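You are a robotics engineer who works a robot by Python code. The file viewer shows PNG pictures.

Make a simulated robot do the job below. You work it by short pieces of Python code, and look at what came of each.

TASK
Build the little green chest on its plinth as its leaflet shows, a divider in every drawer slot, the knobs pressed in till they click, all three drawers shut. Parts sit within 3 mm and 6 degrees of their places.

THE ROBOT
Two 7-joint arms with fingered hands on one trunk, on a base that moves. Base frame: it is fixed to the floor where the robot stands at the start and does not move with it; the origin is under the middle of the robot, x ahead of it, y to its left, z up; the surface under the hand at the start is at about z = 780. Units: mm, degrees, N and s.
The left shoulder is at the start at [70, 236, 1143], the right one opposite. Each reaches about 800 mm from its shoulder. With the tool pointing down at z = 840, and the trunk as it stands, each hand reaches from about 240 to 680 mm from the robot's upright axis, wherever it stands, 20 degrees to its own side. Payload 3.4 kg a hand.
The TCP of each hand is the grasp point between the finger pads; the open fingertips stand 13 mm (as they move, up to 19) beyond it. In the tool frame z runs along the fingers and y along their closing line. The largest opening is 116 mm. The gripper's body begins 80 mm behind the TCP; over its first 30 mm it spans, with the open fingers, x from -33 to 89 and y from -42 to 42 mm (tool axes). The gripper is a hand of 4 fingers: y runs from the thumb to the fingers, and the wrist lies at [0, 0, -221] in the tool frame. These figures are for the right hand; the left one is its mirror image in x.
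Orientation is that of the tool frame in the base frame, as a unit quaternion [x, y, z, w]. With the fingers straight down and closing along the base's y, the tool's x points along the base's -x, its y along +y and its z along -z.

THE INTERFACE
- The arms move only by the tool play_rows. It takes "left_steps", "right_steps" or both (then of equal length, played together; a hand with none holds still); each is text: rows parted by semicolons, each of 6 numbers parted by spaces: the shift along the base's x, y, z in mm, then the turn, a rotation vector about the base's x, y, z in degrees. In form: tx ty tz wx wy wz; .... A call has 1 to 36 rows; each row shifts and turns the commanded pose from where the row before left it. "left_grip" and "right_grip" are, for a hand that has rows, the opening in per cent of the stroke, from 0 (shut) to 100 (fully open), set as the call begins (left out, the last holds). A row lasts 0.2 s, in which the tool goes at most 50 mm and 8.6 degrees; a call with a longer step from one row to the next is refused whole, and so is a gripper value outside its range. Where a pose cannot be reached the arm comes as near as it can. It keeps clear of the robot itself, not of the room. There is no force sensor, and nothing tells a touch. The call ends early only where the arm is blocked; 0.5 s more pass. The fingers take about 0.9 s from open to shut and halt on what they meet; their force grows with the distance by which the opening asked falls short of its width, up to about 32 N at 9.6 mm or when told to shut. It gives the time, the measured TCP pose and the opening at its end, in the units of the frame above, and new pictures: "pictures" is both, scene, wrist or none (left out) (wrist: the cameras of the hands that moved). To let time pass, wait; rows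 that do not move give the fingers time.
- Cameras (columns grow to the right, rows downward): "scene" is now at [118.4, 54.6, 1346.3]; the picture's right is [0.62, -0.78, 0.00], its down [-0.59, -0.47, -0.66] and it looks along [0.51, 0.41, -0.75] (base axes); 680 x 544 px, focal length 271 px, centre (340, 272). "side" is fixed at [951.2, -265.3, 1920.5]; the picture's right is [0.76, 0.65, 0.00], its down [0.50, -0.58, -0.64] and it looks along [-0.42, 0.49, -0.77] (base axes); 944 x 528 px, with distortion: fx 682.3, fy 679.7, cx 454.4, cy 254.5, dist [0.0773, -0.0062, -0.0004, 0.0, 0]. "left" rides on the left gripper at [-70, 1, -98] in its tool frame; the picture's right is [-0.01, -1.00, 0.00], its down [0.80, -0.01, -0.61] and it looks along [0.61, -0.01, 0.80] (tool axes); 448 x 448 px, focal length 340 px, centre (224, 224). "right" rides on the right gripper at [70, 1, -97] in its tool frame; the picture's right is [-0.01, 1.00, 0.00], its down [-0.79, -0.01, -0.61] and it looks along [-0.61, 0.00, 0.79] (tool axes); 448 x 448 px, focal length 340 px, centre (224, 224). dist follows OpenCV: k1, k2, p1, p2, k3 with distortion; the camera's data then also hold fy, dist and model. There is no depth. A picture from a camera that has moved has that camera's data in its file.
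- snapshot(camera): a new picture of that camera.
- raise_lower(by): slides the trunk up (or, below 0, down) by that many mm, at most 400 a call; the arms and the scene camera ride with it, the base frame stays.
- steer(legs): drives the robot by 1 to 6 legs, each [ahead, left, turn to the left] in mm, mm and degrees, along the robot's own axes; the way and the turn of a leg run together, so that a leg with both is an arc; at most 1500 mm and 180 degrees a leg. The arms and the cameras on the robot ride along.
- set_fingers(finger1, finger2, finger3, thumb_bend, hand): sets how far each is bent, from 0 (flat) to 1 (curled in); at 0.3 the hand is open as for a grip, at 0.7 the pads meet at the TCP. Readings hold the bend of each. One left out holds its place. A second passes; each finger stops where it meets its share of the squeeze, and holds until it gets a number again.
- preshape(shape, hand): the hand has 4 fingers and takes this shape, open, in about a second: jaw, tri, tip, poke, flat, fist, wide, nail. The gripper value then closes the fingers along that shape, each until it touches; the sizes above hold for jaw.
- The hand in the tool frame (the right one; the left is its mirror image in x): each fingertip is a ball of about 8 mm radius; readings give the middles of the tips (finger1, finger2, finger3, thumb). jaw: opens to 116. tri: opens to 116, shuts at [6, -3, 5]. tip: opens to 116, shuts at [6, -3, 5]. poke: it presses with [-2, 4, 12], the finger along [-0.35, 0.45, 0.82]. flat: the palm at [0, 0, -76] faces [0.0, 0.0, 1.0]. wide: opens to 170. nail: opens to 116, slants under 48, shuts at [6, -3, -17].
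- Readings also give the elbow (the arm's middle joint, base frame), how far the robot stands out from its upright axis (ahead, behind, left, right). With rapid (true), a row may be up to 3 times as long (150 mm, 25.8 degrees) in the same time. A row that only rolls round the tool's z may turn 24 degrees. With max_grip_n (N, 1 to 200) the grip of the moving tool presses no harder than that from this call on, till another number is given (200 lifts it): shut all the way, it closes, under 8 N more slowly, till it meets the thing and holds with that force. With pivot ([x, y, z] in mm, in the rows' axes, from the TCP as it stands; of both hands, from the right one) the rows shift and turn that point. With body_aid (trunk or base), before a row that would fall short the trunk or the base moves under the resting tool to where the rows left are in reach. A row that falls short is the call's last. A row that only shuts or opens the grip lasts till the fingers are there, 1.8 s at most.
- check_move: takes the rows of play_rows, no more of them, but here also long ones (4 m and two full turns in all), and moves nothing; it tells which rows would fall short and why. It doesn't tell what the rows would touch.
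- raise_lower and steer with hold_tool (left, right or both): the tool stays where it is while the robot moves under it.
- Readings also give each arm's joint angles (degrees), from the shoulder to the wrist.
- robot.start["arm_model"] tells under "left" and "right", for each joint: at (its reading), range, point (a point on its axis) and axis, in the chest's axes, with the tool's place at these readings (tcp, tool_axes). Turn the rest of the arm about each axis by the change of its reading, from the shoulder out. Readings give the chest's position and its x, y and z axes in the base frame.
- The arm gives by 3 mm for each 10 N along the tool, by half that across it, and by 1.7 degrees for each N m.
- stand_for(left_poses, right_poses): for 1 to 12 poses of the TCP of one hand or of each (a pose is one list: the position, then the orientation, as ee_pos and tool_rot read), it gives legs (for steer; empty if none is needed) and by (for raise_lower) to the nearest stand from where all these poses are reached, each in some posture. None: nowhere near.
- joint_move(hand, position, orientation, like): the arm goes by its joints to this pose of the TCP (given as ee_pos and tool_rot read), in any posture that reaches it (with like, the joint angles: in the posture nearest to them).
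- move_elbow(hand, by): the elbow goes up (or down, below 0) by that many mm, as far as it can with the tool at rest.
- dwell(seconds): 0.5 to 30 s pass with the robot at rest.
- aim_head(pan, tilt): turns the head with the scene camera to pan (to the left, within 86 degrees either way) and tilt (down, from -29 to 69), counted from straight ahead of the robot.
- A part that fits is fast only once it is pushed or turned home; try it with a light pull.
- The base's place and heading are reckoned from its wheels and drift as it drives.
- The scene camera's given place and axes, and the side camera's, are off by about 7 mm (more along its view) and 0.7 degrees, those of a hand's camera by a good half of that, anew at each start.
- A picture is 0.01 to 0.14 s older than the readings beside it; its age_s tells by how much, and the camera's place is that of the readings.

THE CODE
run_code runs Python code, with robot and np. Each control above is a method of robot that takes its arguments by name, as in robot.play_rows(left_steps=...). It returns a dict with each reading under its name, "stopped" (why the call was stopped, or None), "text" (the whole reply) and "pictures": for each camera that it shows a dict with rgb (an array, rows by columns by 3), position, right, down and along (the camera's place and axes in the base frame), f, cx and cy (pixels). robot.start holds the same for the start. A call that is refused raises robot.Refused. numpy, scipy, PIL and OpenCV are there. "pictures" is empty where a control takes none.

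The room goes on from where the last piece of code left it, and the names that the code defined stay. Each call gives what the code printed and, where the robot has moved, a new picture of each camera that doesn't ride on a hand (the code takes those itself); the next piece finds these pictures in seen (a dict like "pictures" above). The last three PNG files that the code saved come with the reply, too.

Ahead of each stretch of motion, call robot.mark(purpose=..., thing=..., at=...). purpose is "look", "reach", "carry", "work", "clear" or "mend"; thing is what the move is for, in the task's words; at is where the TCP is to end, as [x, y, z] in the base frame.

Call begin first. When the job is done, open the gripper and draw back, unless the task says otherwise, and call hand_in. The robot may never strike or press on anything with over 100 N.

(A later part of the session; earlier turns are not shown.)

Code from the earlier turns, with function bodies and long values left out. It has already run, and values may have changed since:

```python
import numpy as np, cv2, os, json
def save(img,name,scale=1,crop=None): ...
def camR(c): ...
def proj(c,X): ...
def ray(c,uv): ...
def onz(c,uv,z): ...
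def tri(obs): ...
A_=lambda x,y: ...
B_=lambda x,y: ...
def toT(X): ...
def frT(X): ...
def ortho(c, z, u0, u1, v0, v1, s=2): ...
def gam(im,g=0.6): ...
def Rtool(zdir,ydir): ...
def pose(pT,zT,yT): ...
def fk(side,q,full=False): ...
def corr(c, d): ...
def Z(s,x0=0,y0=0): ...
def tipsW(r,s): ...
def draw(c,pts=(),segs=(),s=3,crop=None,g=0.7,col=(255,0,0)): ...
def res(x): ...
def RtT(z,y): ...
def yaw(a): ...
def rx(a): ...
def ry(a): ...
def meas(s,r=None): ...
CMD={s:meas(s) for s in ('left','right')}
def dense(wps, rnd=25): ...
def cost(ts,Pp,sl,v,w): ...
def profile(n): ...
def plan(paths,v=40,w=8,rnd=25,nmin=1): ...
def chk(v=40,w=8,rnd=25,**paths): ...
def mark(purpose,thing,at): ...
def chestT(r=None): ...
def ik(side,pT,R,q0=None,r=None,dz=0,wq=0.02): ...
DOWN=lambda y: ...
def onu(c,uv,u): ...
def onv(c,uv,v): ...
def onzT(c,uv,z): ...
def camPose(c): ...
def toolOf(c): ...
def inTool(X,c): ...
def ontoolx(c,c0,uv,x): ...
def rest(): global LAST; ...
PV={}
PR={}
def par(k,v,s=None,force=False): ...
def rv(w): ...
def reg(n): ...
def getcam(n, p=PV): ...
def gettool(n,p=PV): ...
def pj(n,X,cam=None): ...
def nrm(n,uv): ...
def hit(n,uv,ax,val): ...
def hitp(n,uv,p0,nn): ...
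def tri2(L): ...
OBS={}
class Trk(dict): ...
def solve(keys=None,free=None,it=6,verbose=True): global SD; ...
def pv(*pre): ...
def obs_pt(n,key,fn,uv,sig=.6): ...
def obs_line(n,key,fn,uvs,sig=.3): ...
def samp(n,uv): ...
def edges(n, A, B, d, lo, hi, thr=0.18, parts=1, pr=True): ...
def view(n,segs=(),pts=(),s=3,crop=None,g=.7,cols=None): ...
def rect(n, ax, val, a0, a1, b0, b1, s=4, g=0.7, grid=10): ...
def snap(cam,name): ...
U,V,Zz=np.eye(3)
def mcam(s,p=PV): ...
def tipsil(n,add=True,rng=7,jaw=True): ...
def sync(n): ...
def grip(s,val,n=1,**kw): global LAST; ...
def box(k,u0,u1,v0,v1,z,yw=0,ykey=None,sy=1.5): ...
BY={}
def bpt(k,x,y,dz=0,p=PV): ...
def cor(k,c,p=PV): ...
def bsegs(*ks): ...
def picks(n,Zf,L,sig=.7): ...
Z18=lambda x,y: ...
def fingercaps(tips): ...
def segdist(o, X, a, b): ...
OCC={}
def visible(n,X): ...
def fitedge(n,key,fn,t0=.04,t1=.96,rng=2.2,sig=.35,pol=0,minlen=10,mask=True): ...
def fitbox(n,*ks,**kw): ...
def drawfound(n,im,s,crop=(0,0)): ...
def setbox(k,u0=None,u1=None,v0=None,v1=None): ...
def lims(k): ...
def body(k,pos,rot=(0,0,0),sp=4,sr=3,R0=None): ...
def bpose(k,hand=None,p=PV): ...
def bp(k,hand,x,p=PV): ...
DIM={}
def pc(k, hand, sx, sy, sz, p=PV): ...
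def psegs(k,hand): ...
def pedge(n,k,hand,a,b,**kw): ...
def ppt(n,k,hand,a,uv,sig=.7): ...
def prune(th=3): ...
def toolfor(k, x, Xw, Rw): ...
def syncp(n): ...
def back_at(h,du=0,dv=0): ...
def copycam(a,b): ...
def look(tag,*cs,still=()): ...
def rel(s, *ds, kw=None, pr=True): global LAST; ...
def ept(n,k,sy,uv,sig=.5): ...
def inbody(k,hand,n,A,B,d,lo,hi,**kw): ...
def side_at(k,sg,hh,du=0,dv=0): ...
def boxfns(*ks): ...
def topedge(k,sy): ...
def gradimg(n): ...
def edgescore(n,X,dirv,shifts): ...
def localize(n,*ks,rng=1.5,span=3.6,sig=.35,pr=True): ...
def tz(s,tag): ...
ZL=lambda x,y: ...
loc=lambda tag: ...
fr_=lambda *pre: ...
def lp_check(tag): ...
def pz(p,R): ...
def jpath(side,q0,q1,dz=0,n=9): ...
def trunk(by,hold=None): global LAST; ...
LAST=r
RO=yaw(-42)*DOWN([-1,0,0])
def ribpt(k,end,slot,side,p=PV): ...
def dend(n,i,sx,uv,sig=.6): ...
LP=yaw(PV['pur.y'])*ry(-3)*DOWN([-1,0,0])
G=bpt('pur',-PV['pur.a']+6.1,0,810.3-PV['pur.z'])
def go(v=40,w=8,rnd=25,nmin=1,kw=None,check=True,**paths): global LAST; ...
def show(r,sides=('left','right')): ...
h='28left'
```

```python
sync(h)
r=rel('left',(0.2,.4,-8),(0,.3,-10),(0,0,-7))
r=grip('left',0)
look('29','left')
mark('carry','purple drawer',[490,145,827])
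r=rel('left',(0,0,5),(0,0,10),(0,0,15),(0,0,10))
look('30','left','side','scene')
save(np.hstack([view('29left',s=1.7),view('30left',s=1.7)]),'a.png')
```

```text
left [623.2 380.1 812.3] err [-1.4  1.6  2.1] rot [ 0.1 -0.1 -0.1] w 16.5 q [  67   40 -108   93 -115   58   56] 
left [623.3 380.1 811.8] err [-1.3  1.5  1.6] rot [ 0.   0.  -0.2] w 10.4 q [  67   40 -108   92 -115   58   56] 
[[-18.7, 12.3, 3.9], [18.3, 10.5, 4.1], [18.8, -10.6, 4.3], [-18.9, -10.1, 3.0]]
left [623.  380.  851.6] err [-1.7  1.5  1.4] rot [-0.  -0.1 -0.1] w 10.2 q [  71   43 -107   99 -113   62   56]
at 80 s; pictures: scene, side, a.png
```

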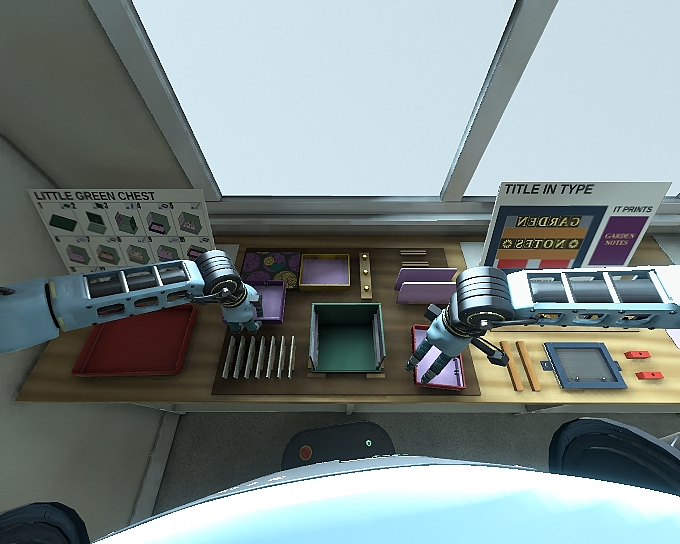

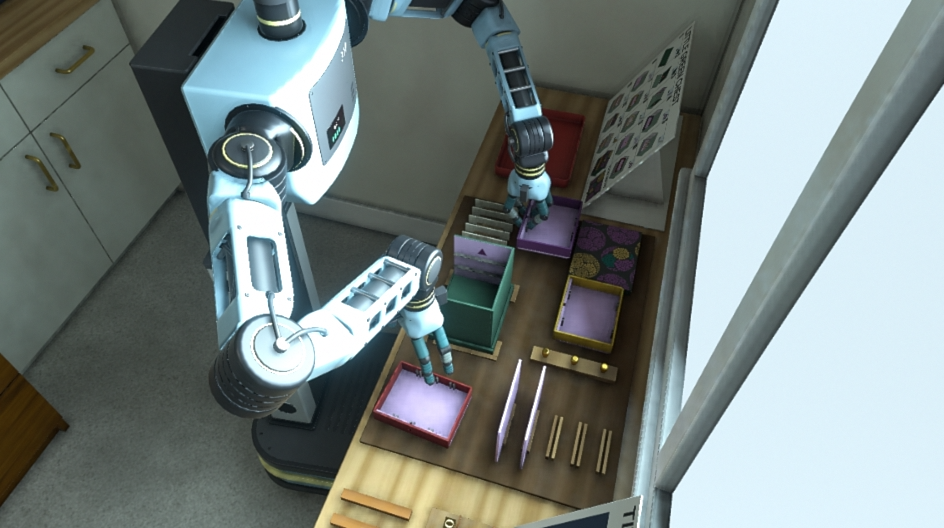

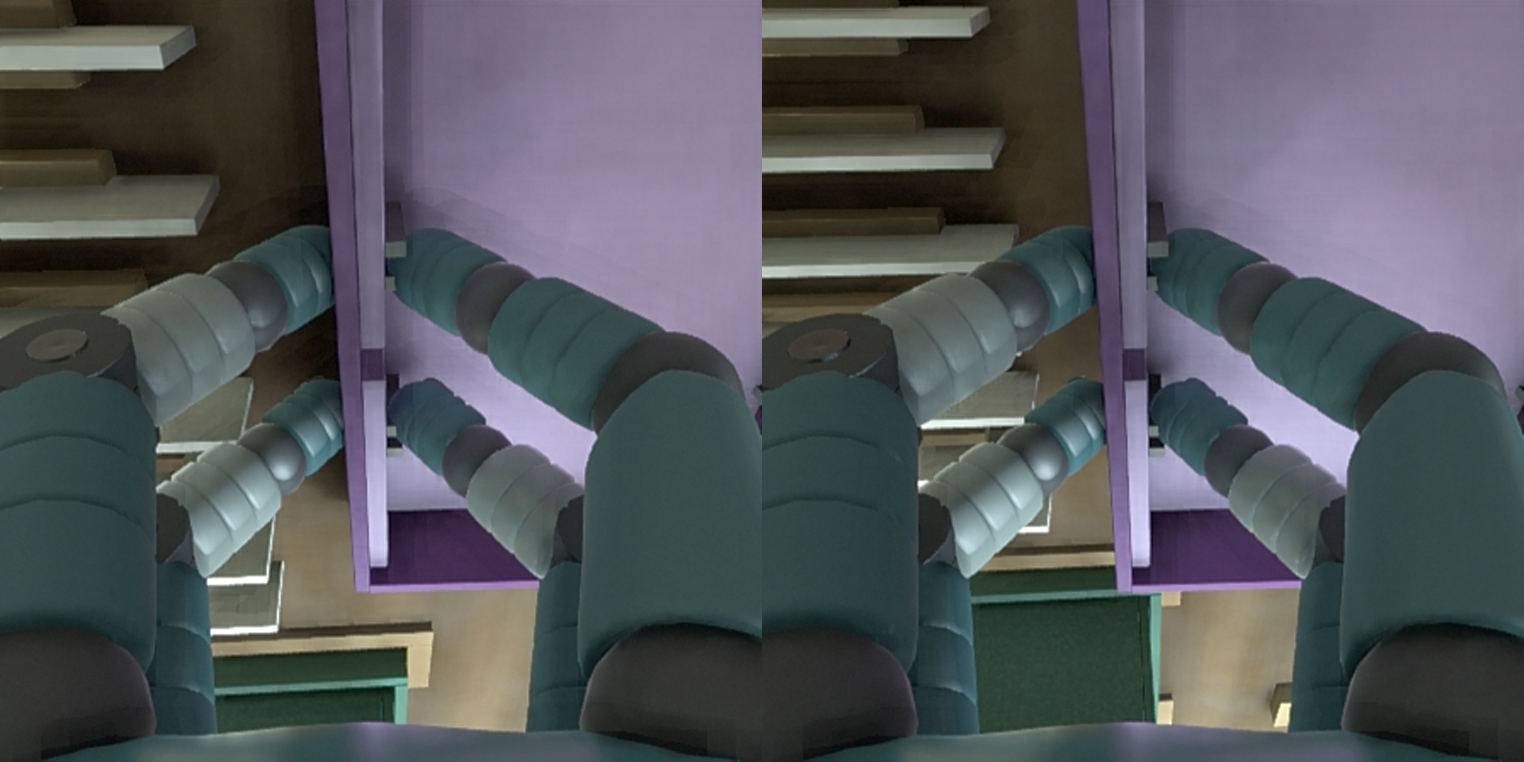

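```python
Rk=CMD['left'][1]
r=go(left=[([560,372,853],Rk),([384,322,850],Rk),([384,146,842],Rk),([390,146,829],Rk)],v=34,rnd=35)
```

```text
left [388.6 146.2 830.6] err [-1.4  0.2  1.6] rot [-0.   0.1 -0.2] w 10.4 q [  46   10 -110  112 -143   87  105]
at 83 s; pictures: scene, side
```

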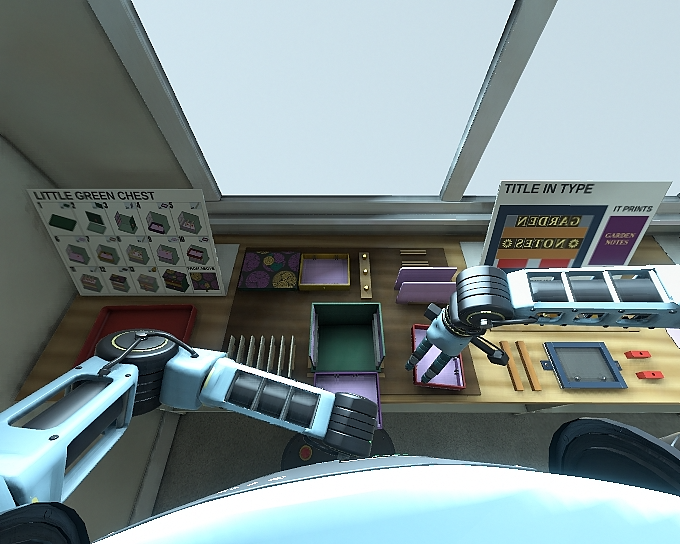

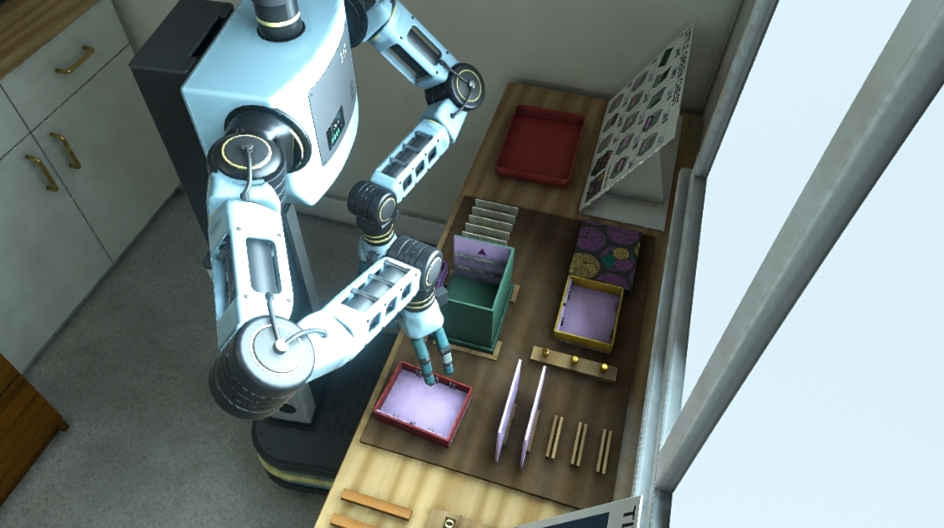

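```python
look('31','left','right','scene','side')
save(np.hstack([view('31right',s=2.3),view('31left',s=1030/448)[:,250:800]]),'a.png')
```

```text
at 83 s; pictures: a.png
```

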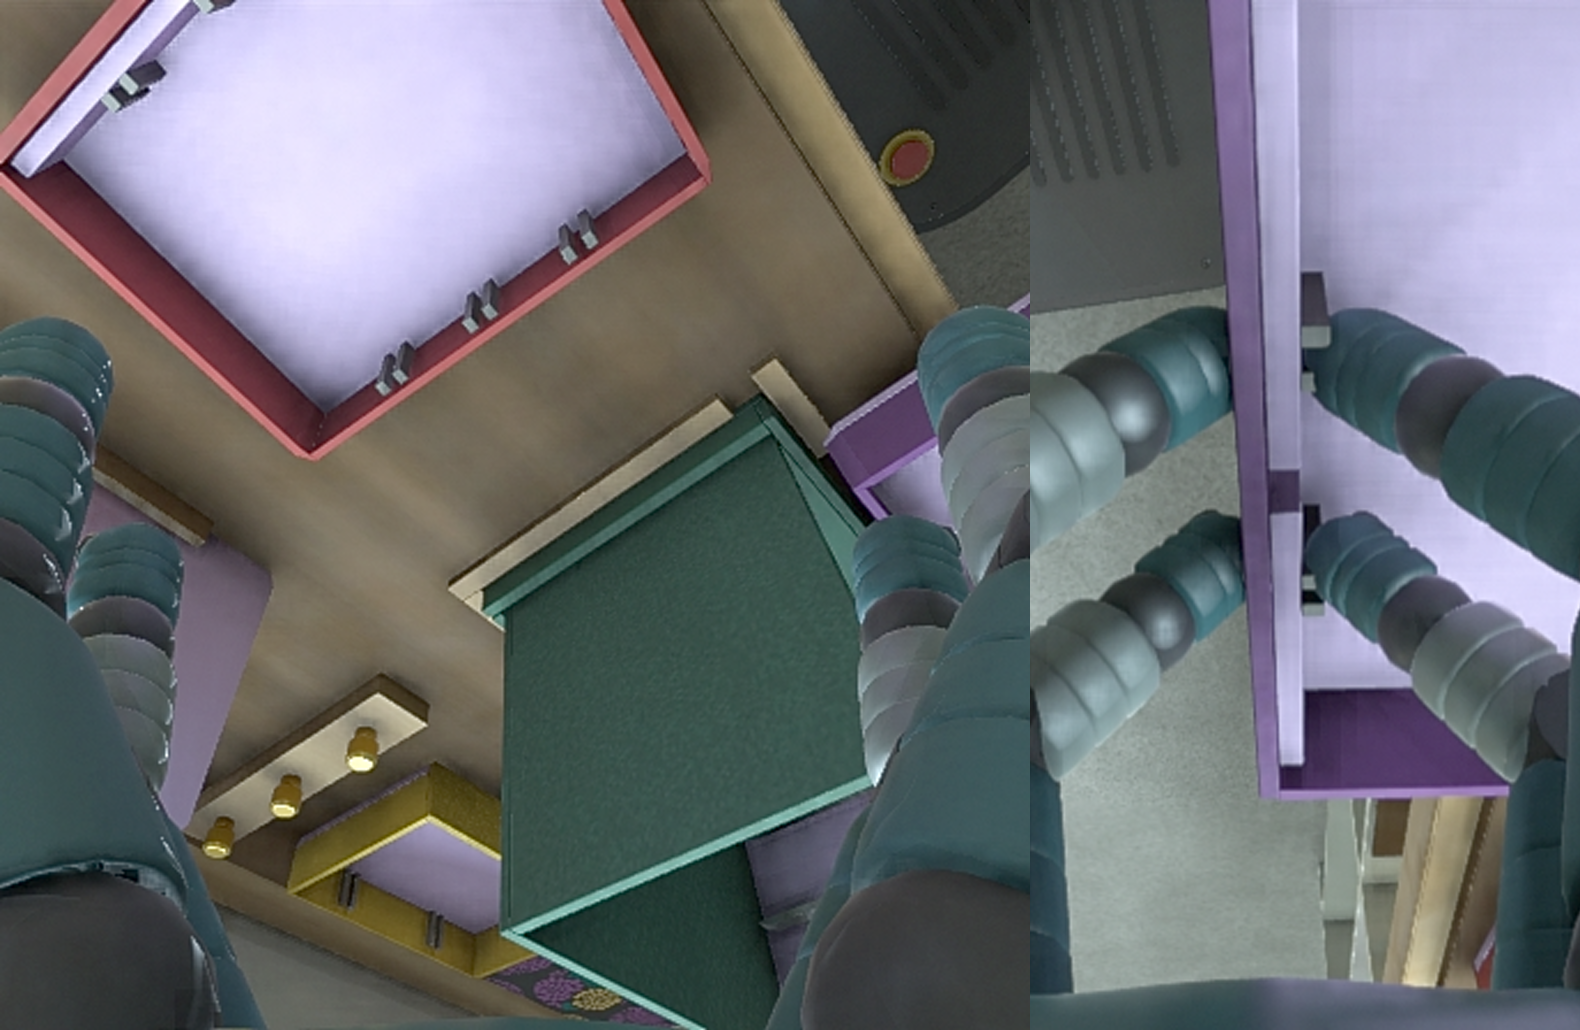

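```python
par('DR.h',29.3,.7)
def dc(k,hand,sx,sy,sz,p=PV,dx=0,dy=0):   # drawer corner; sz=0 top, 1 bottom
    return bp(k,hand,[sx*(p['pur.a']-dx),sy*(p['pur.b']-dy),-sz*p['DR.h']],p)
def dsegs(k,hand):
    C=[(sx,sy,sz) for sx in(-1,1) for sy in(-1,1) for sz in(0,1)]
    return [(dc(k,hand,*a),dc(k,hand,*b)) for i,a in enumerate(C) for b in C[i+1:] if sum(x!=y for x,y in zip(a,b))==1]
def dedge(n,k,hand,a,b,dx=0,dy=0,**kw): return fitedge(n,f'{k}{a}{b}{dx}{dy}',lambda p:(dc(k,hand,*a,p=p,dx=dx,dy=dy),dc(k,hand,*b,p=p,dx=dx,dy=dy)),**kw)
def inhand(k,n,box_,sp=1,sr=1):
    p,R=gettool(n);body(k,R.T@(bpt(box_,0,0)-p),R0=R.T@rv([0,0,PV[BY[box_]]]),sp=sp,sr=sr)
OCC['29left']=[];localize('29left','d2:lr','d3:lr','d7:lr','d6:lr','jig:l','out:l')
inhand('pd','29left','pur',sp=1.2,sr=1)
# standing side panels
for k,sg in (('RP',-1),('LP',1)):
    DIM[k]='SP';body(k,bpt('flo',.9,sg*76.2,121),R0=(yaw(90-.7)*DOWN([-1,0,0])).as_matrix(),sp=(.6,2,.7),sr=(1.5,.3,.7))
CAR=[(508,628,66,71,805,925),(508,628,218,223,805,925),(623,628,66,223,805,925)]
OCC['27right']=CAR;OCC['31right']=CAR;OCC['31scene']=CAR
localize('27right','out:fr','jig:r','flo:f','mat:f','hold:f');localize('31right','red','jig:r','out:r','hold:fr','yel:fr','mat:f');localize('31scene','yel','mat:lr','jig:lr','lid:lb','flo:f','out:f',rng=1.3,sig=.4,span=0)
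Z17=lambda x,y:Z(1.7)(x-761.6,y);Z23=Z(2.3)
ppt('27right','RP',None,(-1,0,0),Z17(1151,256));ppt('27right','RP',None,(1,0,0),Z17(858,194));ppt('27right','LP',None,(-1,0,0),Z17(1089,498));ppt('27right','BK',None,(1,0,0),Z17(852,189))
ppt('31right','RP',None,(1,0,0),Z23(512,931))
K=lambda:loc('27right')+loc('31')+loc('29left');F=fr_('i_27right','i_31','i_29','pd','RP','LP','BK','DR')
solve(K(),F)
for it in range(2):
    for sy in (-1,1):
        for k in ('RP','LP'): pedge('27right',k,None,(1,sy,0),(-1,sy,0),rng=1.5)
        pedge('31right','RP',None,(1,sy,0),(-1,sy,0),rng=1.5,mask=False,t1=.9);pedge('27right','BK',None,(1,sy,0),(-1,sy,0),rng=1.5,mask=False,t1=.55)
    pedge('27right','RP',None,(-1,1,0),(-1,1,1),rng=1.5,mask=False,t1=.8);pedge('27right','LP',None,(-1,1,0),(-1,1,1),rng=1.5,mask=False,t1=.4)
    dedge('31left','pd','31left',(-1,1,0),(-1,-1,0),t0=.1,t1=.3,mask=False,rng=4);dedge('31left','pd','31left',(-1,-1,0),(-1,1,0),t0=.03,t1=.25,mask=False,rng=3);dedge('31left','pd','31left',(-1,-1,0),(1,-1,0),t0=.03,t1=.35,mask=False)
    dedge('31right','pd','31left',(1,-1,0),(-1,-1,0),t0=.06,t1=.22,mask=False,rng=4,dy=0)
    solve(K(),F)
pv('pd','RP','LP','BK')
for a in [(1,1,1),(1,-1,1),(-1,1,1),(-1,-1,1)]: print(a,dc('pd','31left',*a))
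for k in ('RP','LP'): print(k,[np.round(pc(k,None,-1,0,t),1) for t in (0,.7,.9)],pc(k,None,1,0,0))
sg=dsegs('pd','31left')
save(np.hstack([view('31right',sg,s=7,crop=(315,140,420,240),g=.55),view('31scene',sg+psegs('RP',None)+psegs('LP',None),s=7,crop=(295,335,400,435),g=.55)]),'a.png')
```

```text
29left ['d2:l', 'd2:r', 'd7:l', 'd7:r', 'd6:l', 'd6:r', 'jig:l', 'out:l'] rms 1.56 shift [-0.01 -0.42  0.26] [623.65 379.46 811.56]
27right ['out:f', 'out:r', 'jig:r', 'flo:f', 'mat:f', 'hold:f'] rms 0.53 shift [-0.17 -0.09  0.43] [ 519.05   34.03 1049.27]
31right ['red:f', 'red:b', 'red:l', 'red:r', 'jig:r', 'out:r', 'hold:f', 'hold:r', 'yel:f', 'yel:r', 'mat:f'] rms 1.46 shift [ 1.03 -0.4   0.62] [523.31 -39.04 927.58]
31scene ['yel:f', 'yel:b', 'yel:l', 'yel:r', 'mat:l', 'mat:r', 'jig:l', 'lid:l', 'lid:b', 'flo:f', 'out:f'] rms 1.15 shift [ 1.65 -0.05 -0.78] 
rms 1.26 n 41 bad: [(('31right', 'red:l'), [-4.8, -4.0])]
rms 1.16 n 54 bad: [(('31right', 'red:l'), [-4.7, -3.9])]
rms 1.15 n 55 bad: [(('31right', 'red:l'), [-4.7, -3.9])]
pd.p0=-0.68±0.63  pd.r0=1.74±0.50  pd.p1=-49.25±0.10  pd.r1=0.05±0.69  pd.p2=-3.73±0.89  pd.r2=-0.78±0.10
RP.p0=564.34±0.26  RP.r0=0.43±0.84  RP.p1=68.25±0.28  RP.r1=0.01±0.18  RP.p2=926.26±0.26  RP.r2=0.38±0.21
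LP.p0=565.48±0.31  LP.r0=0.34±1.43  LP.p1=221.87±0.84  LP.r1=0.09±0.26  LP.p2=925.48±0.65  LP.r2=-0.11±0.42
BK.p0=625.59±0.73  BK.r0=0.09±0.98  BK.p1=143.79±1.00  BK.r1=-0.00±0.30  BK.p2=925.26±1.72  BK.r2=0.09±0.38
(1, 1, 1) [495.   219.64 808.19]
(1, -1, 1) [495.08  74.98 808.27]
(-1, 1, 1) [383.52 219.57 805.26]
(-1, -1, 1) [383.6   74.91 805.34]
RP [array([506.4,  68.6, 926.3]), array([506.4,  69.3, 826.5]), array([506.4,  69.5, 798. ])] [622.27  67.93 926.25]
LP [array([507.6, 222.7, 925.6]), array([507.4, 223.3, 825.8]), array([507.4, 223.5, 797.3])] [623.41 221.05 925.39]
at 83 s; pictures: a.png
```

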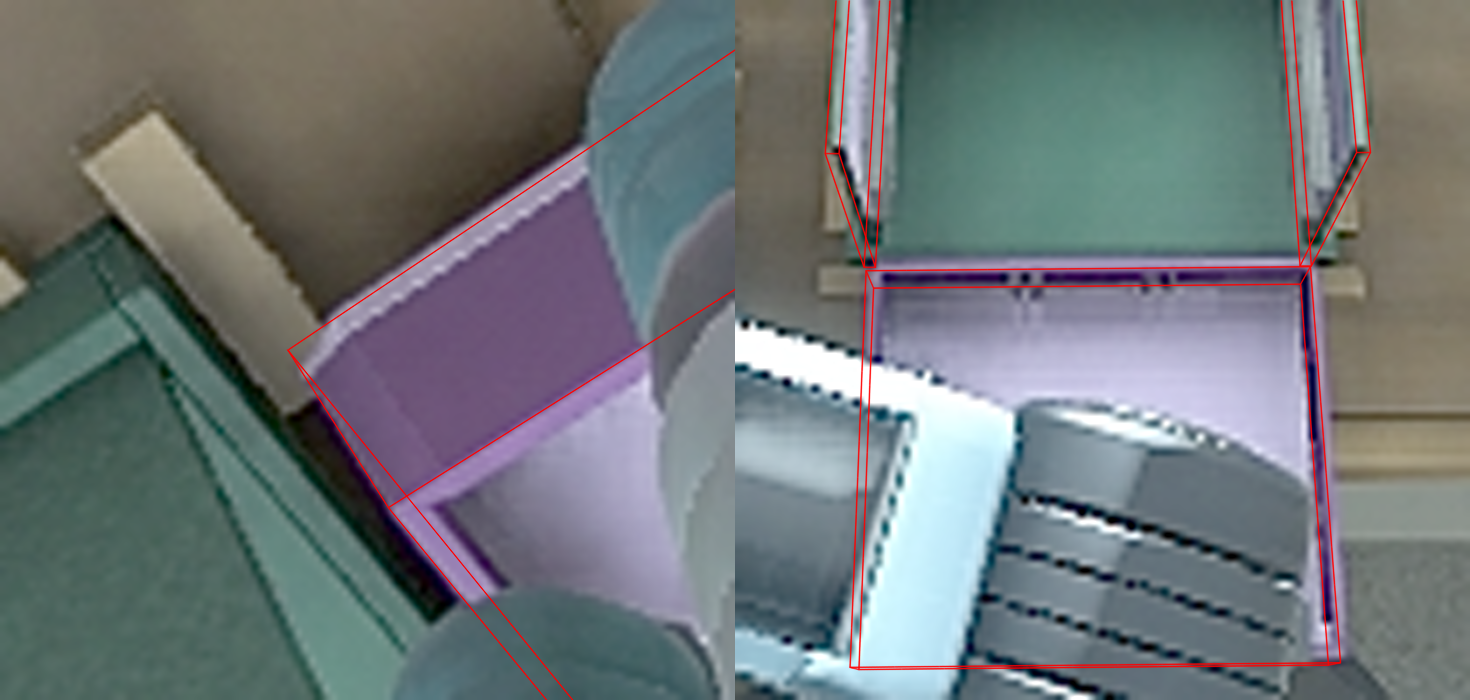

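```python
for k in [k for k in OBS if k[0]=='0right' and k[1].startswith('red')]+[k for k in OBS if k[0]=='5left' and k[1].startswith('red')]: del OBS[k]
hd='31left'
ZS=lambda x,y:Z(7,295,335)(x-735,y)
obs_line('31scene','pd.right',lambda p:(dc('pd','31left',1,-1,0,p),dc('pd','31left',-1,-1,0,p)),[ZS(1322,290),ZS(1347,620)],.4)
Z7=Z(7,315,140)
obs_line('31right','pd.bot',lambda p:(dc('pd','31left',1,-1,1,p),dc('pd','31left',-1,-1,1,p)),[Z7(335,311),Z7(580,149)],.4)
obs_line('31right','pd.backtop',lambda p:(dc('pd','31left',1,-1,0,p),dc('pd','31left',1,1,0,p)),[Z7(392,513),Z7(455,592)],.5)
solve();fitbox('31right','red',rng=2.5);fitbox('13right','red:b');fitbox('31scene','flo:f','out:f','jig:lr',rng=1.2,sig=.4);solve()
pv('pd','DR','red','i_31')
for a in [(1,1,1),(1,-1,1),(-1,1,1),(-1,-1,1)]: print(a,dc('pd','31left',*a))
for k in ('RP','LP'): print(k,[np.round(pc(k,None,-1,0,t),1) for t in (0,.7,.9)],pc(k,None,1,0,0))
print(lims('flo'),bpt('flo',-57,0))
o=edges('31scene',dc('pd',hd,.9,1,0),dc('pd',hd,.5,1,0),V,-8,8);o=edges('31scene',dc('pd',hd,.9,-1,0),dc('pd',hd,-.5,-1,0),V,-8,8);o=edges('31scene',dc('pd',hd,1,-.9,0),dc('pd',hd,1,.9,0),U,-8,8)
```

```text
rms 0.69 n 537 bad: [(('2right', 'tip3'), [-0.8, -0.5, -0.3, 0.2]), (('0side', 'red.fr'), [-0.3, -3.1])]
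rms 0.69 n 537 bad: [(('2right', 'tip3'), [-0.8, -0.5, -0.3, 0.2]), (('0side', 'red.fr'), [0.0, -3.4])]
pd.p0=-0.38±0.64  pd.r0=2.08±0.44  pd.p1=-49.26±0.14  pd.r1=0.12±0.61  pd.p2=-3.45±0.80  pd.r2=-0.80±0.10
DR.h=29.56±0.47
red.u=539.77±0.34  red.v=-77.87±0.34  red.a=54.70±0.13  red.b=72.18±0.20  red.z=814.58±0.42  red.y=83.80±0.12
i_31left_0=-0.04±0.39  i_31left_1=-0.36±0.65  i_31left_2=1.08±0.65  i_31left_3=-0.02±0.05  i_31left_4=-0.01±0.05  i_31left_5=-0.00±0.05  i_31right_0=0.81±0.36  i_31right_1=0.01±0.38  i_31right_2=0.39±0.36  i_31right_3=-0.01±0.05  i_31right_4=-0.03±0.04  i_31right_5=-0.01±0.04  i_31scene_0=1.54±0.79  i_31scene_1=0.38±0.78  i_31scene_2=-0.66±0.83  i_31scene_3=-0.02±0.06  i_31scene_4=-0.03±0.06  i_31scene_5=0.01±0.06
(1, 1, 1) [495.23 218.58 808.68]
(1, -1, 1) [495.35  73.95 808.97]
(-1, 1, 1) [383.59 218.48 805.08]
(-1, -1, 1) [383.71  73.85 805.37]
RP [array([506.6,  68.7, 925.9]), array([506.6,  69.6, 830.7]), array([506.6,  69.9, 803.5])] [622.12  68.06 925.86]
LP [array([507.7, 222.1, 925.5]), array([507.6, 222.7, 830.3]), array([507.6, 222.9, 803.1])] [623.29 220.55 925.32]
[507.39 622.21  71.93 217.69 803.62] [507.8  145.55 803.62]
31scene [477.5 218.6 837.7] -4.59(-1.1) -2.42(+2.2) 0.33(-2.1) 2.55(+0.9) 5.85(+0.8) 6.35(+0.8)
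31scene [449.7  74.  837.1] -0.30(+2.1) 3.54(-6.3) 5.37(+6.8)
31scene [494.3 146.3 838.4] -3.89(-3.2) -1.58(+5.0) 2.95(-3.7) 5.53(+1.2)
at 83 s; pictures: none, as the robot has not moved
```

```python
for k in OBS:
    if k[1].startswith('pd'): print(k,OBS[k](PV))
o=edges(hd,dc('pd',hd,-.85,-1,0),dc('pd',hd,-.15,-1,0),V,-4,8,parts=3)
o=edges('28left',cor('pur','fr')+[8,0,0],cor('pur','fr')+[45,-.55,0],V,-4,8,parts=3)
o=edges('31right',dc('pd',hd,.82,-1,0),dc('pd',hd,.5,-1,0),V,-4,8,parts=2)
o=edges('31right',dc('pd',hd,-.3,-1,1),dc('pd',hd,-.6,-1,1),V,-6,8,parts=1)
save(view('31right',dsegs('pd',hd),s=7,crop=(340,115,448,240),g=.55),'a.png')
```

```text
('31left', 'pd(-1, 1, 0)(-1, -1, 0)00') [ 0.14 -0.02]
('31left', 'pd(-1, -1, 0)(-1, 1, 0)00') [-0.09  0.16]
('31left', 'pd(-1, -1, 0)(1, -1, 0)00') [-0.36 -0.02]
('31right', 'pd(1, -1, 0)(-1, -1, 0)00') [0.29 0.45]
('31scene', 'pd.right') [-1.56 -1.28]
('31right', 'pd.bot') [-0.74  0.41]
('31right', 'pd.backtop') [-0.24  0.24]
31left [397.6  73.9 835.4] -3.23(+2.1) 0.02(-6.4)
31left [410.7  73.9 835.8] -3.46(+5.2) 0.07(-7.0)
31left [423.7  73.9 836.2] -3.51(+2.5) 0.10(-5.9)
28left [631.5 306.6 816.9] -0.04(+2.8) 3.37(-7.7)
28left [643.9 306.4 816.9] -0.00(+3.5) 3.36(-7.4)
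28left [656.2 306.2 816.9] -0.01(+2.2) 3.36(-4.6)
31right [479.9  74.  838. ] -0.99(-1.3) 0.09(+6.6)
31right [471.   74.  837.8] -0.97(-1.0) 0.12(+4.9) 2.15(-0.9) 3.24(+2.7)
31right [414.4  73.9 806.4] 4.52(+0.5) 6.99(+0.5)
at 83 s; pictures: a.png
```

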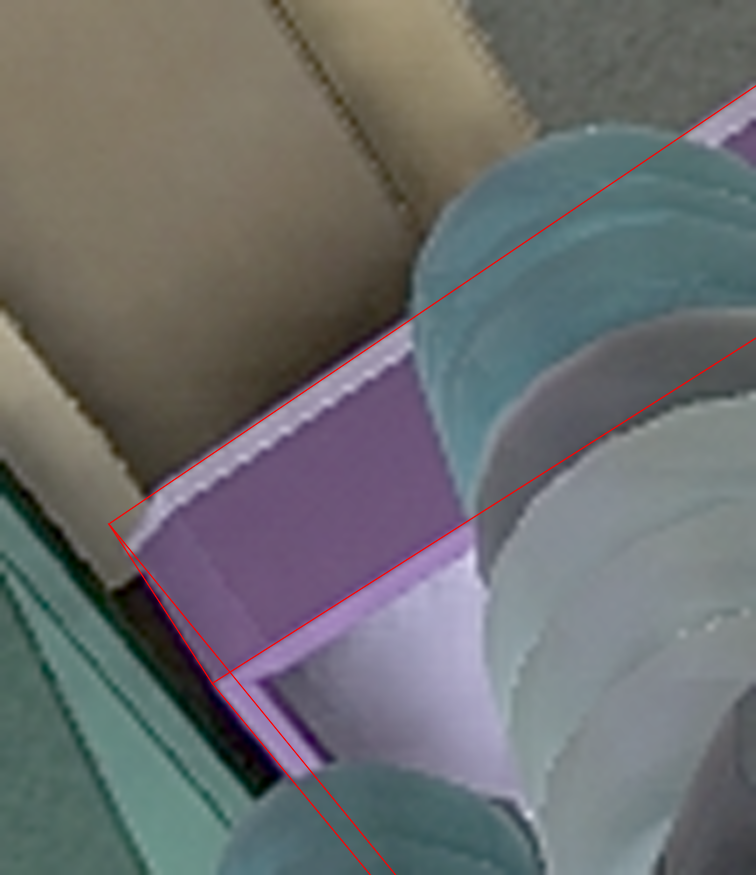

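```python
for t0,t1 in ((.8,.55),(.55,.3),(-.42,-.6)):
    o=edges('31right',dc('pd',hd,t0,-1,1),dc('pd',hd,t1,-1,1),Zz,-4,7,thr=.25)
print(pj('31right',np.array([dc('pd',hd,t,-1,1) for t in (.8,.3,0,-.2,-.4,-.6)])))
```

```text
31right [477.2  73.9 808.4] -0.56(+9.1) 4.28(-7.9)
31right [463.3  73.9 807.9] -0.59(+6.5) 4.31(-4.4)
31right [411.1  73.9 806.3] -2.19(+0.0) 2.18(+0.0) 5.13(-0.0)
[[368.65 180.14]
 [404.87 155.62]
 [428.27 139.78]
 [444.62 128.71]
 [461.63 117.19]
 [479.32 105.21]]
at 83 s; pictures: none, as the robot has not moved
```

```python
o=edges('31right',dc('pd',hd,-.06,-1,1),dc('pd',hd,-.2,-1,1),Zz,-4,7,thr=.25)
for t0,t1 in ((.8,.55),(.55,.3)): o=edges('31right',dc('pd',hd,t0,-1,0),dc('pd',hd,t1,-1,0),Zz,-4,7,thr=.25)
o=edges('31right',dc('pd',hd,1,-.92,0),dc('pd',hd,1,-.7,0),U,-5,4,thr=.25)
o=edges('31right',dc('pd',hd,1,-.97,.8),dc('pd',hd,1,-.97,.2),U,-10,4,thr=.1)
```

```text
31right [432.3  73.9 806.9] -0.04(+4.2) 4.24(-4.3)
31right [476.3  74.  837.9] 0.11(+5.9) 3.69(+2.2)
31right [462.3  74.  837.5] 1.15(+2.6)
31right [494.4  87.7 838.5] -4.20(-5.2) -3.24(+9.5) 0.13(-10.4) 3.76(+8.5)
31right [494.9  76.1 823.7] -6.02(+1.4) -0.85(+1.2) 0.19(-11.4) 1.05(+1.8) 3.26(+1.2)
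at 83 s; pictures: none, as the robot has not moved
```

```python
PV['DR.h']=29.9;PR['DR.h']=(29.9,.2);FZ=803.9
sync('31left')
def drawer_at(k,urear,z,pitch=0,dv=0):
    # rear lower edge's middle at depth urear (u), height z
    X=bpt('flo',urear-PV['flo.u'],0.3+dv);X[2]=z
    return toolfor(k,[PV['pur.a'],0,-PV['DR.h']],X,yaw(PV['flo.y'])*ry(pitch))
r=go(left=[drawer_at('pd',498,FZ+3.2,.2),drawer_at('pd',505.5,FZ+2.5,.2)],v=5)
def dcheck(tag,k,hand='left',obs='right'):
    look(tag,'left','right','scene');hd=tag+hand;n=tag+obs;OCC[n]=CAR
    localize(n,'red','jig:r','out:r','hold:fr','yel:fr','mat:f',pr=False)
    return hd,n
hd,n=dcheck('32','pd')
dedge(n,'pd',hd,(1,-1,0),(-1,-1,0),t0=.09,t1=.3,mask=False,rng=3);dedge(n,'pd',hd,(1,-1,0),(1,1,0),t0=.04,t1=.13,mask=False,rng=3,minlen=6)
solve(loc('32'),fr_('i_32'));print([k[1] for k in loc('32')])
for a in [(1,1,1),(1,-1,1),(-1,1,1),(-1,-1,1)]: print(a,dc('pd',hd,*a))
save(np.hstack([view(n,dsegs('pd',hd),s=6,crop=(310,140,420,250),g=.55),view('32scene',s=6,crop=(295,325,405,435),g=.55)]),'a.png')
```

```text
left [400.8 146.4 829.8] err [ 0.2 -1.3 -2.9] rot [-0.2 -0.4 -0. ] w 10.4 q [  47   11 -108  111 -140   85  102] 
rms 0.33 n 13 bad: []
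['red:f', 'red:b', 'red:l', 'red:r', 'jig:r', 'out:r', 'hold:f', 'hold:r', 'yel:f', 'yel:r', 'mat:f', 'pd(1, -1, 0)(-1, -1, 0)00', 'pd(1, -1, 0)(1, 1, 0)00']
(1, 1, 1) [507.09 218.16 805.12]
(1, -1, 1) [505.7   73.54 805.5 ]
(-1, 1, 1) [395.4  219.24 804.78]
(-1, -1, 1) [394.01  74.62 805.16]
at 84 s; pictures: scene, side, a.png
```

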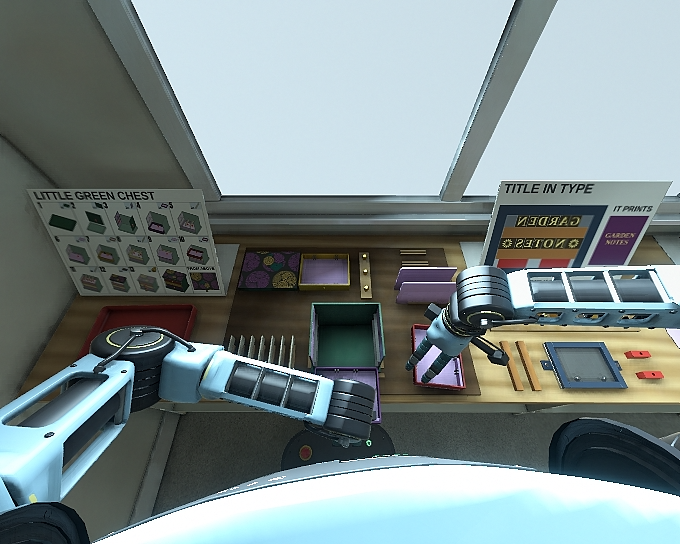

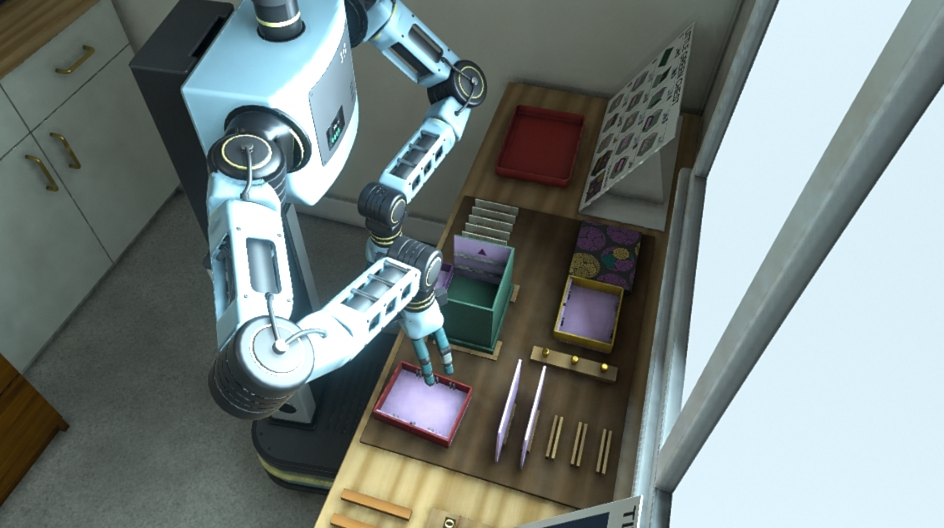

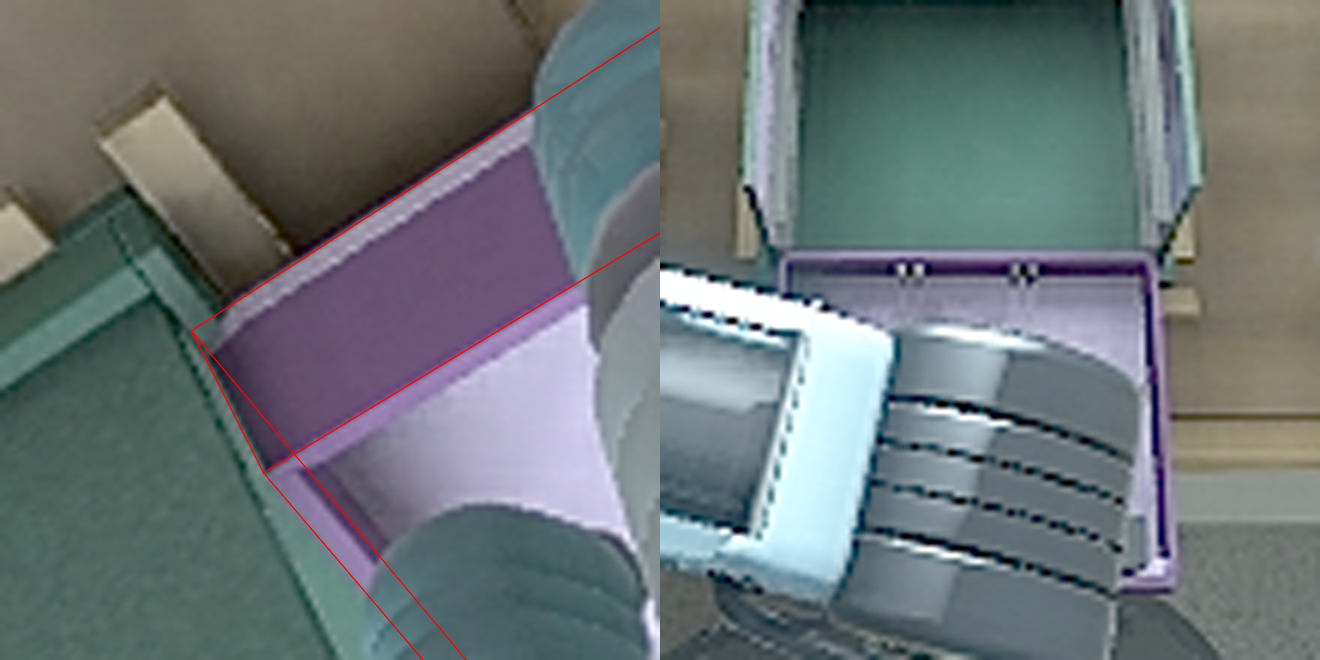

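```python
sync(hd);mark('work','purple drawer',[488,145,828])
r=rel('left',(0,0,-1.5,0,.2,0),(2,0,0),(2.5,0,0),(2.5,0,0))
hd,n=dcheck('33','pd')
dedge(n,'pd',hd,(1,-1,0),(-1,-1,0),t0=.12,t1=.36,mask=False,rng=3);solve(loc('33'),fr_('i_33'))
print(gettool(hd)[0]-CMD['left'][0],[dc('pd',hd,*a) for a in [(1,0,1),(-1,0,1)]])
save(view(n,dsegs('pd',hd),s=5,crop=(310,140,420,250),g=.55),'a.png')
```

```text
left [407.3 148.3 829.4] err [-0.9  1.   0. ] rot [-0.1  0.  -0.2] w 10.4 q [  48   11 -108  110 -138   84  101] 
rms 0.32 n 12 bad: []
[-0.04  0.63  0.75] [array([513.23, 146.56, 804.03]), array([401.54, 147.57, 804.25])]
at 86 s; pictures: scene, side, a.png
```

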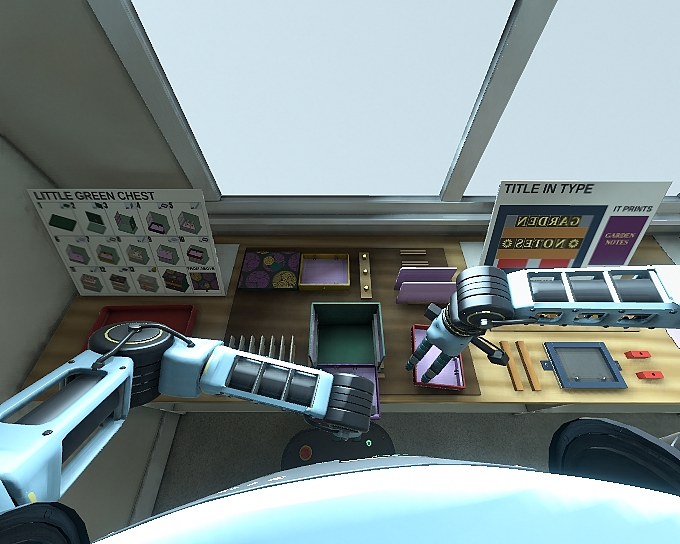

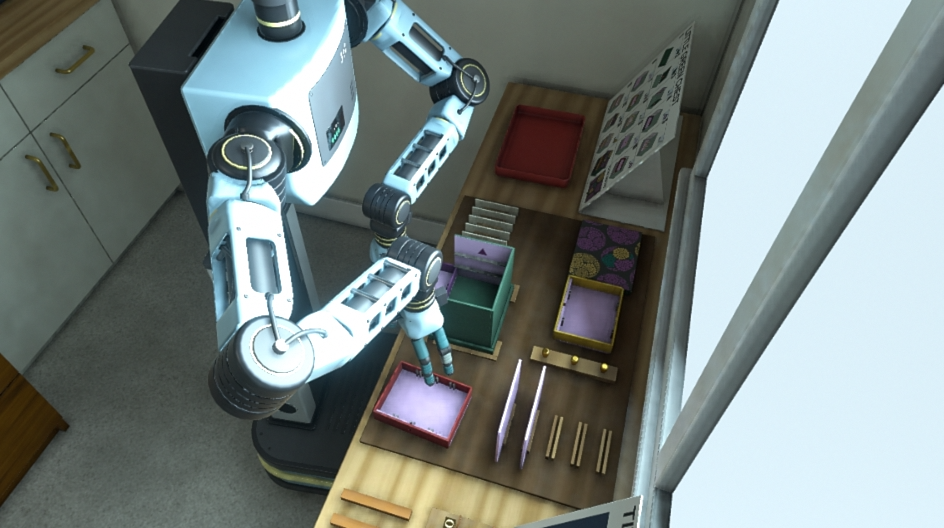

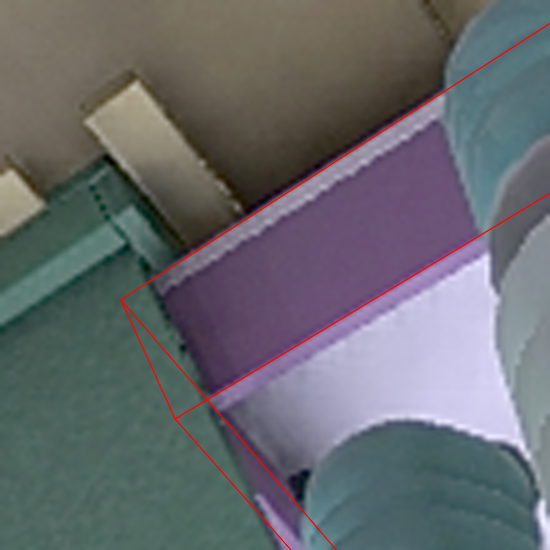

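```python
sync(hd);dv=np.tan(np.radians(PV['flo.y']))
r=rel('left',(3,-.5,-.2),(4,-.3,0),(4,-.1,0))
p=tz('left','34');print(p-CMD['left'][0],LAST['left_fingertips'])
if p[0]-CMD['left'][0][0]>-2.5:
    r=rel('left',*[(d,d*dv,0) for d in (6,10,12,12,12,8,4)])
    look('35','left','right','scene');print(gettool('35left')[0],LAST['left_fingertips'])
    save(np.hstack([view('35right',s=3,crop=(200,120,448,420),g=.6),view('35left',s=900/448)]),'a.png')
```

```text
left [418.9 145.4 827.8] err [-0.3 -1.7 -2.1] rot [-0.1 -0.2 -0.3] w 10.4 q [  49   10 -108  109 -137   84   99] 
[-0.01 -0.96 -2.4 ] [[-19.1, 10.8, 4.3], [18.3, 10.5, 4.1], [18.8, -10.6, 4.3], [-18.6, -10.8, 3.3]]
left [482.2 145.6 831. ] err [-1.  -0.6  1.1] rot [-0.1 -0.1 -0.3] w 10.2 q [  52   10 -103  100 -131   81   90] 
[483.  145.8 830.7] [[-19.1, 10.8, 4.3], [18.3, 10.5, 4.1], [18.8, -10.6, 4.3], [-18.7, -11.0, 4.6]]
at 89 s; pictures: scene, side, a.png
```

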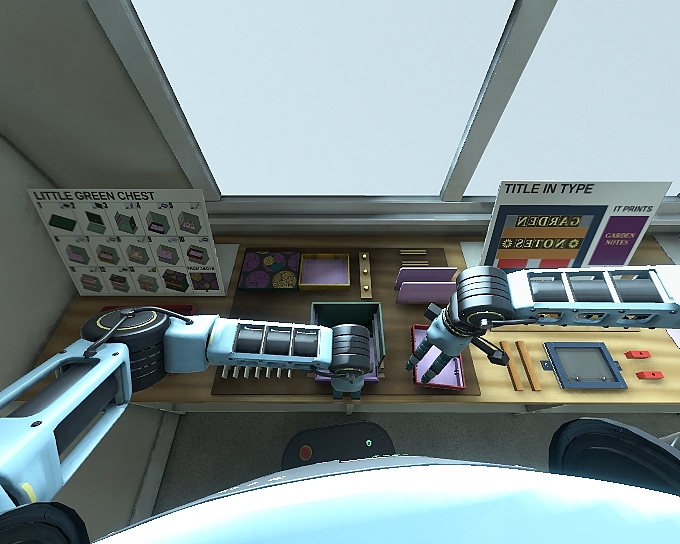

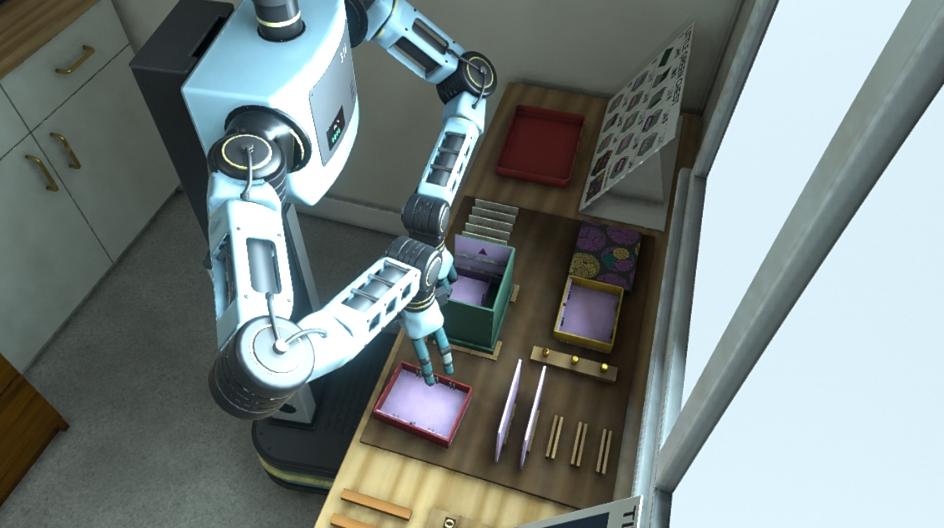

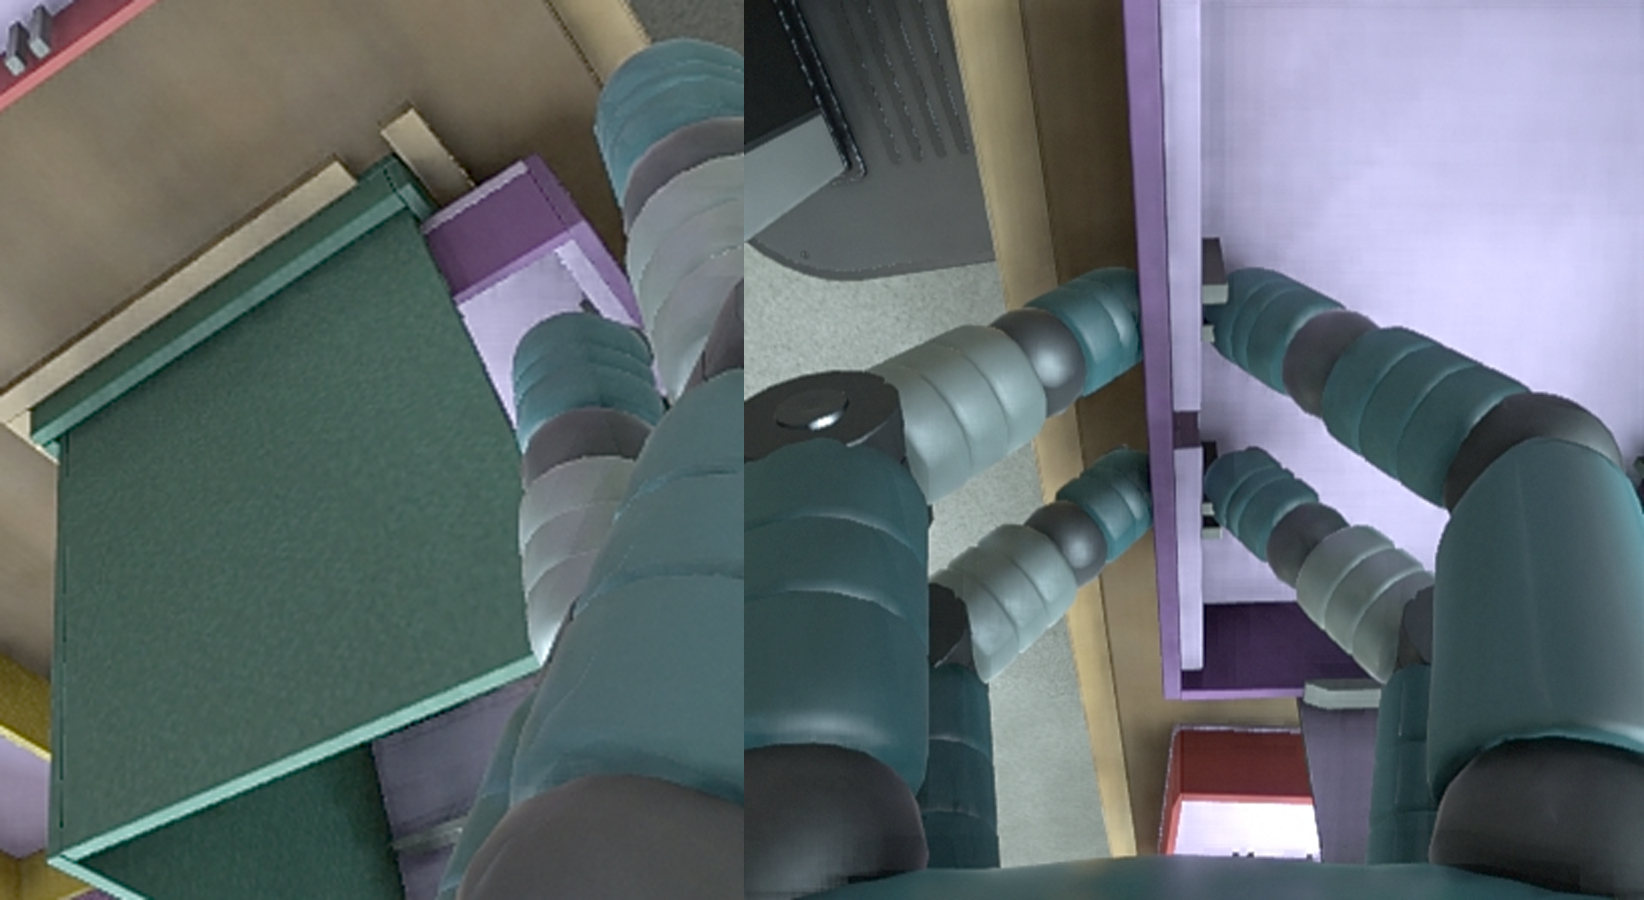

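```python
sync('35left')
r=grip('left',16)
def pushpose(uf,p,z=822.5,v=145.6,w=17):
    R=yaw(PV['flo.y'])*ry(-p)*DOWN([-1,0,0]);return np.array([uf-8,v,z])-R.apply([0,w,4.3]),R
print(pushpose(477,8)[0],pushpose(509,20)[0])
r=go(left=[pushpose(479,9,824),pushpose(496,20),pushpose(509,20,v=145.3)],v=8,w=5,rnd=4)
look('36','left','right','scene');OCC['36right']=CAR;localize('36right','red','jig:r','out:r','hold:fr','yel:fr','mat:f',pr=False)
print(LAST['left_fingertips'],LAST['left_bend'])
save(np.hstack([view('36right',s=3,crop=(200,120,448,420),g=.6),view('36left',s=900/448)]),'a.png')
```

```text
left [482.3 145.8 830.6] err [-0.7 -0.  -0.1] rot [ 0.1 -0.1 -0.2] w 19.6 q [  52   10 -103  100 -132   81   90] 
[[-19.3, 17.5, 4.4], [19.0, 17.6, 3.8], [19.8, -16.7, 3.8], [-19.5, -16.8, 5.1]]
[485.23 145.39 829.12] [515.5  145.41 832.36]
left [515.2 143.8 831.4] err [-0.3 -1.3 -1. ] rot [ 0.5  0.2 -0.3] w 20.1 q [  53    9 -110  104 -152   82  102] 
[[-19.3, 17.5, 4.4], [19.0, 17.6, 3.8], [19.8, -16.7, 3.8], [-19.5, -16.8, 5.1]] [0.64, 0.64, 0.64, 0.63]
at 92 s; pictures: scene, side, a.png
```

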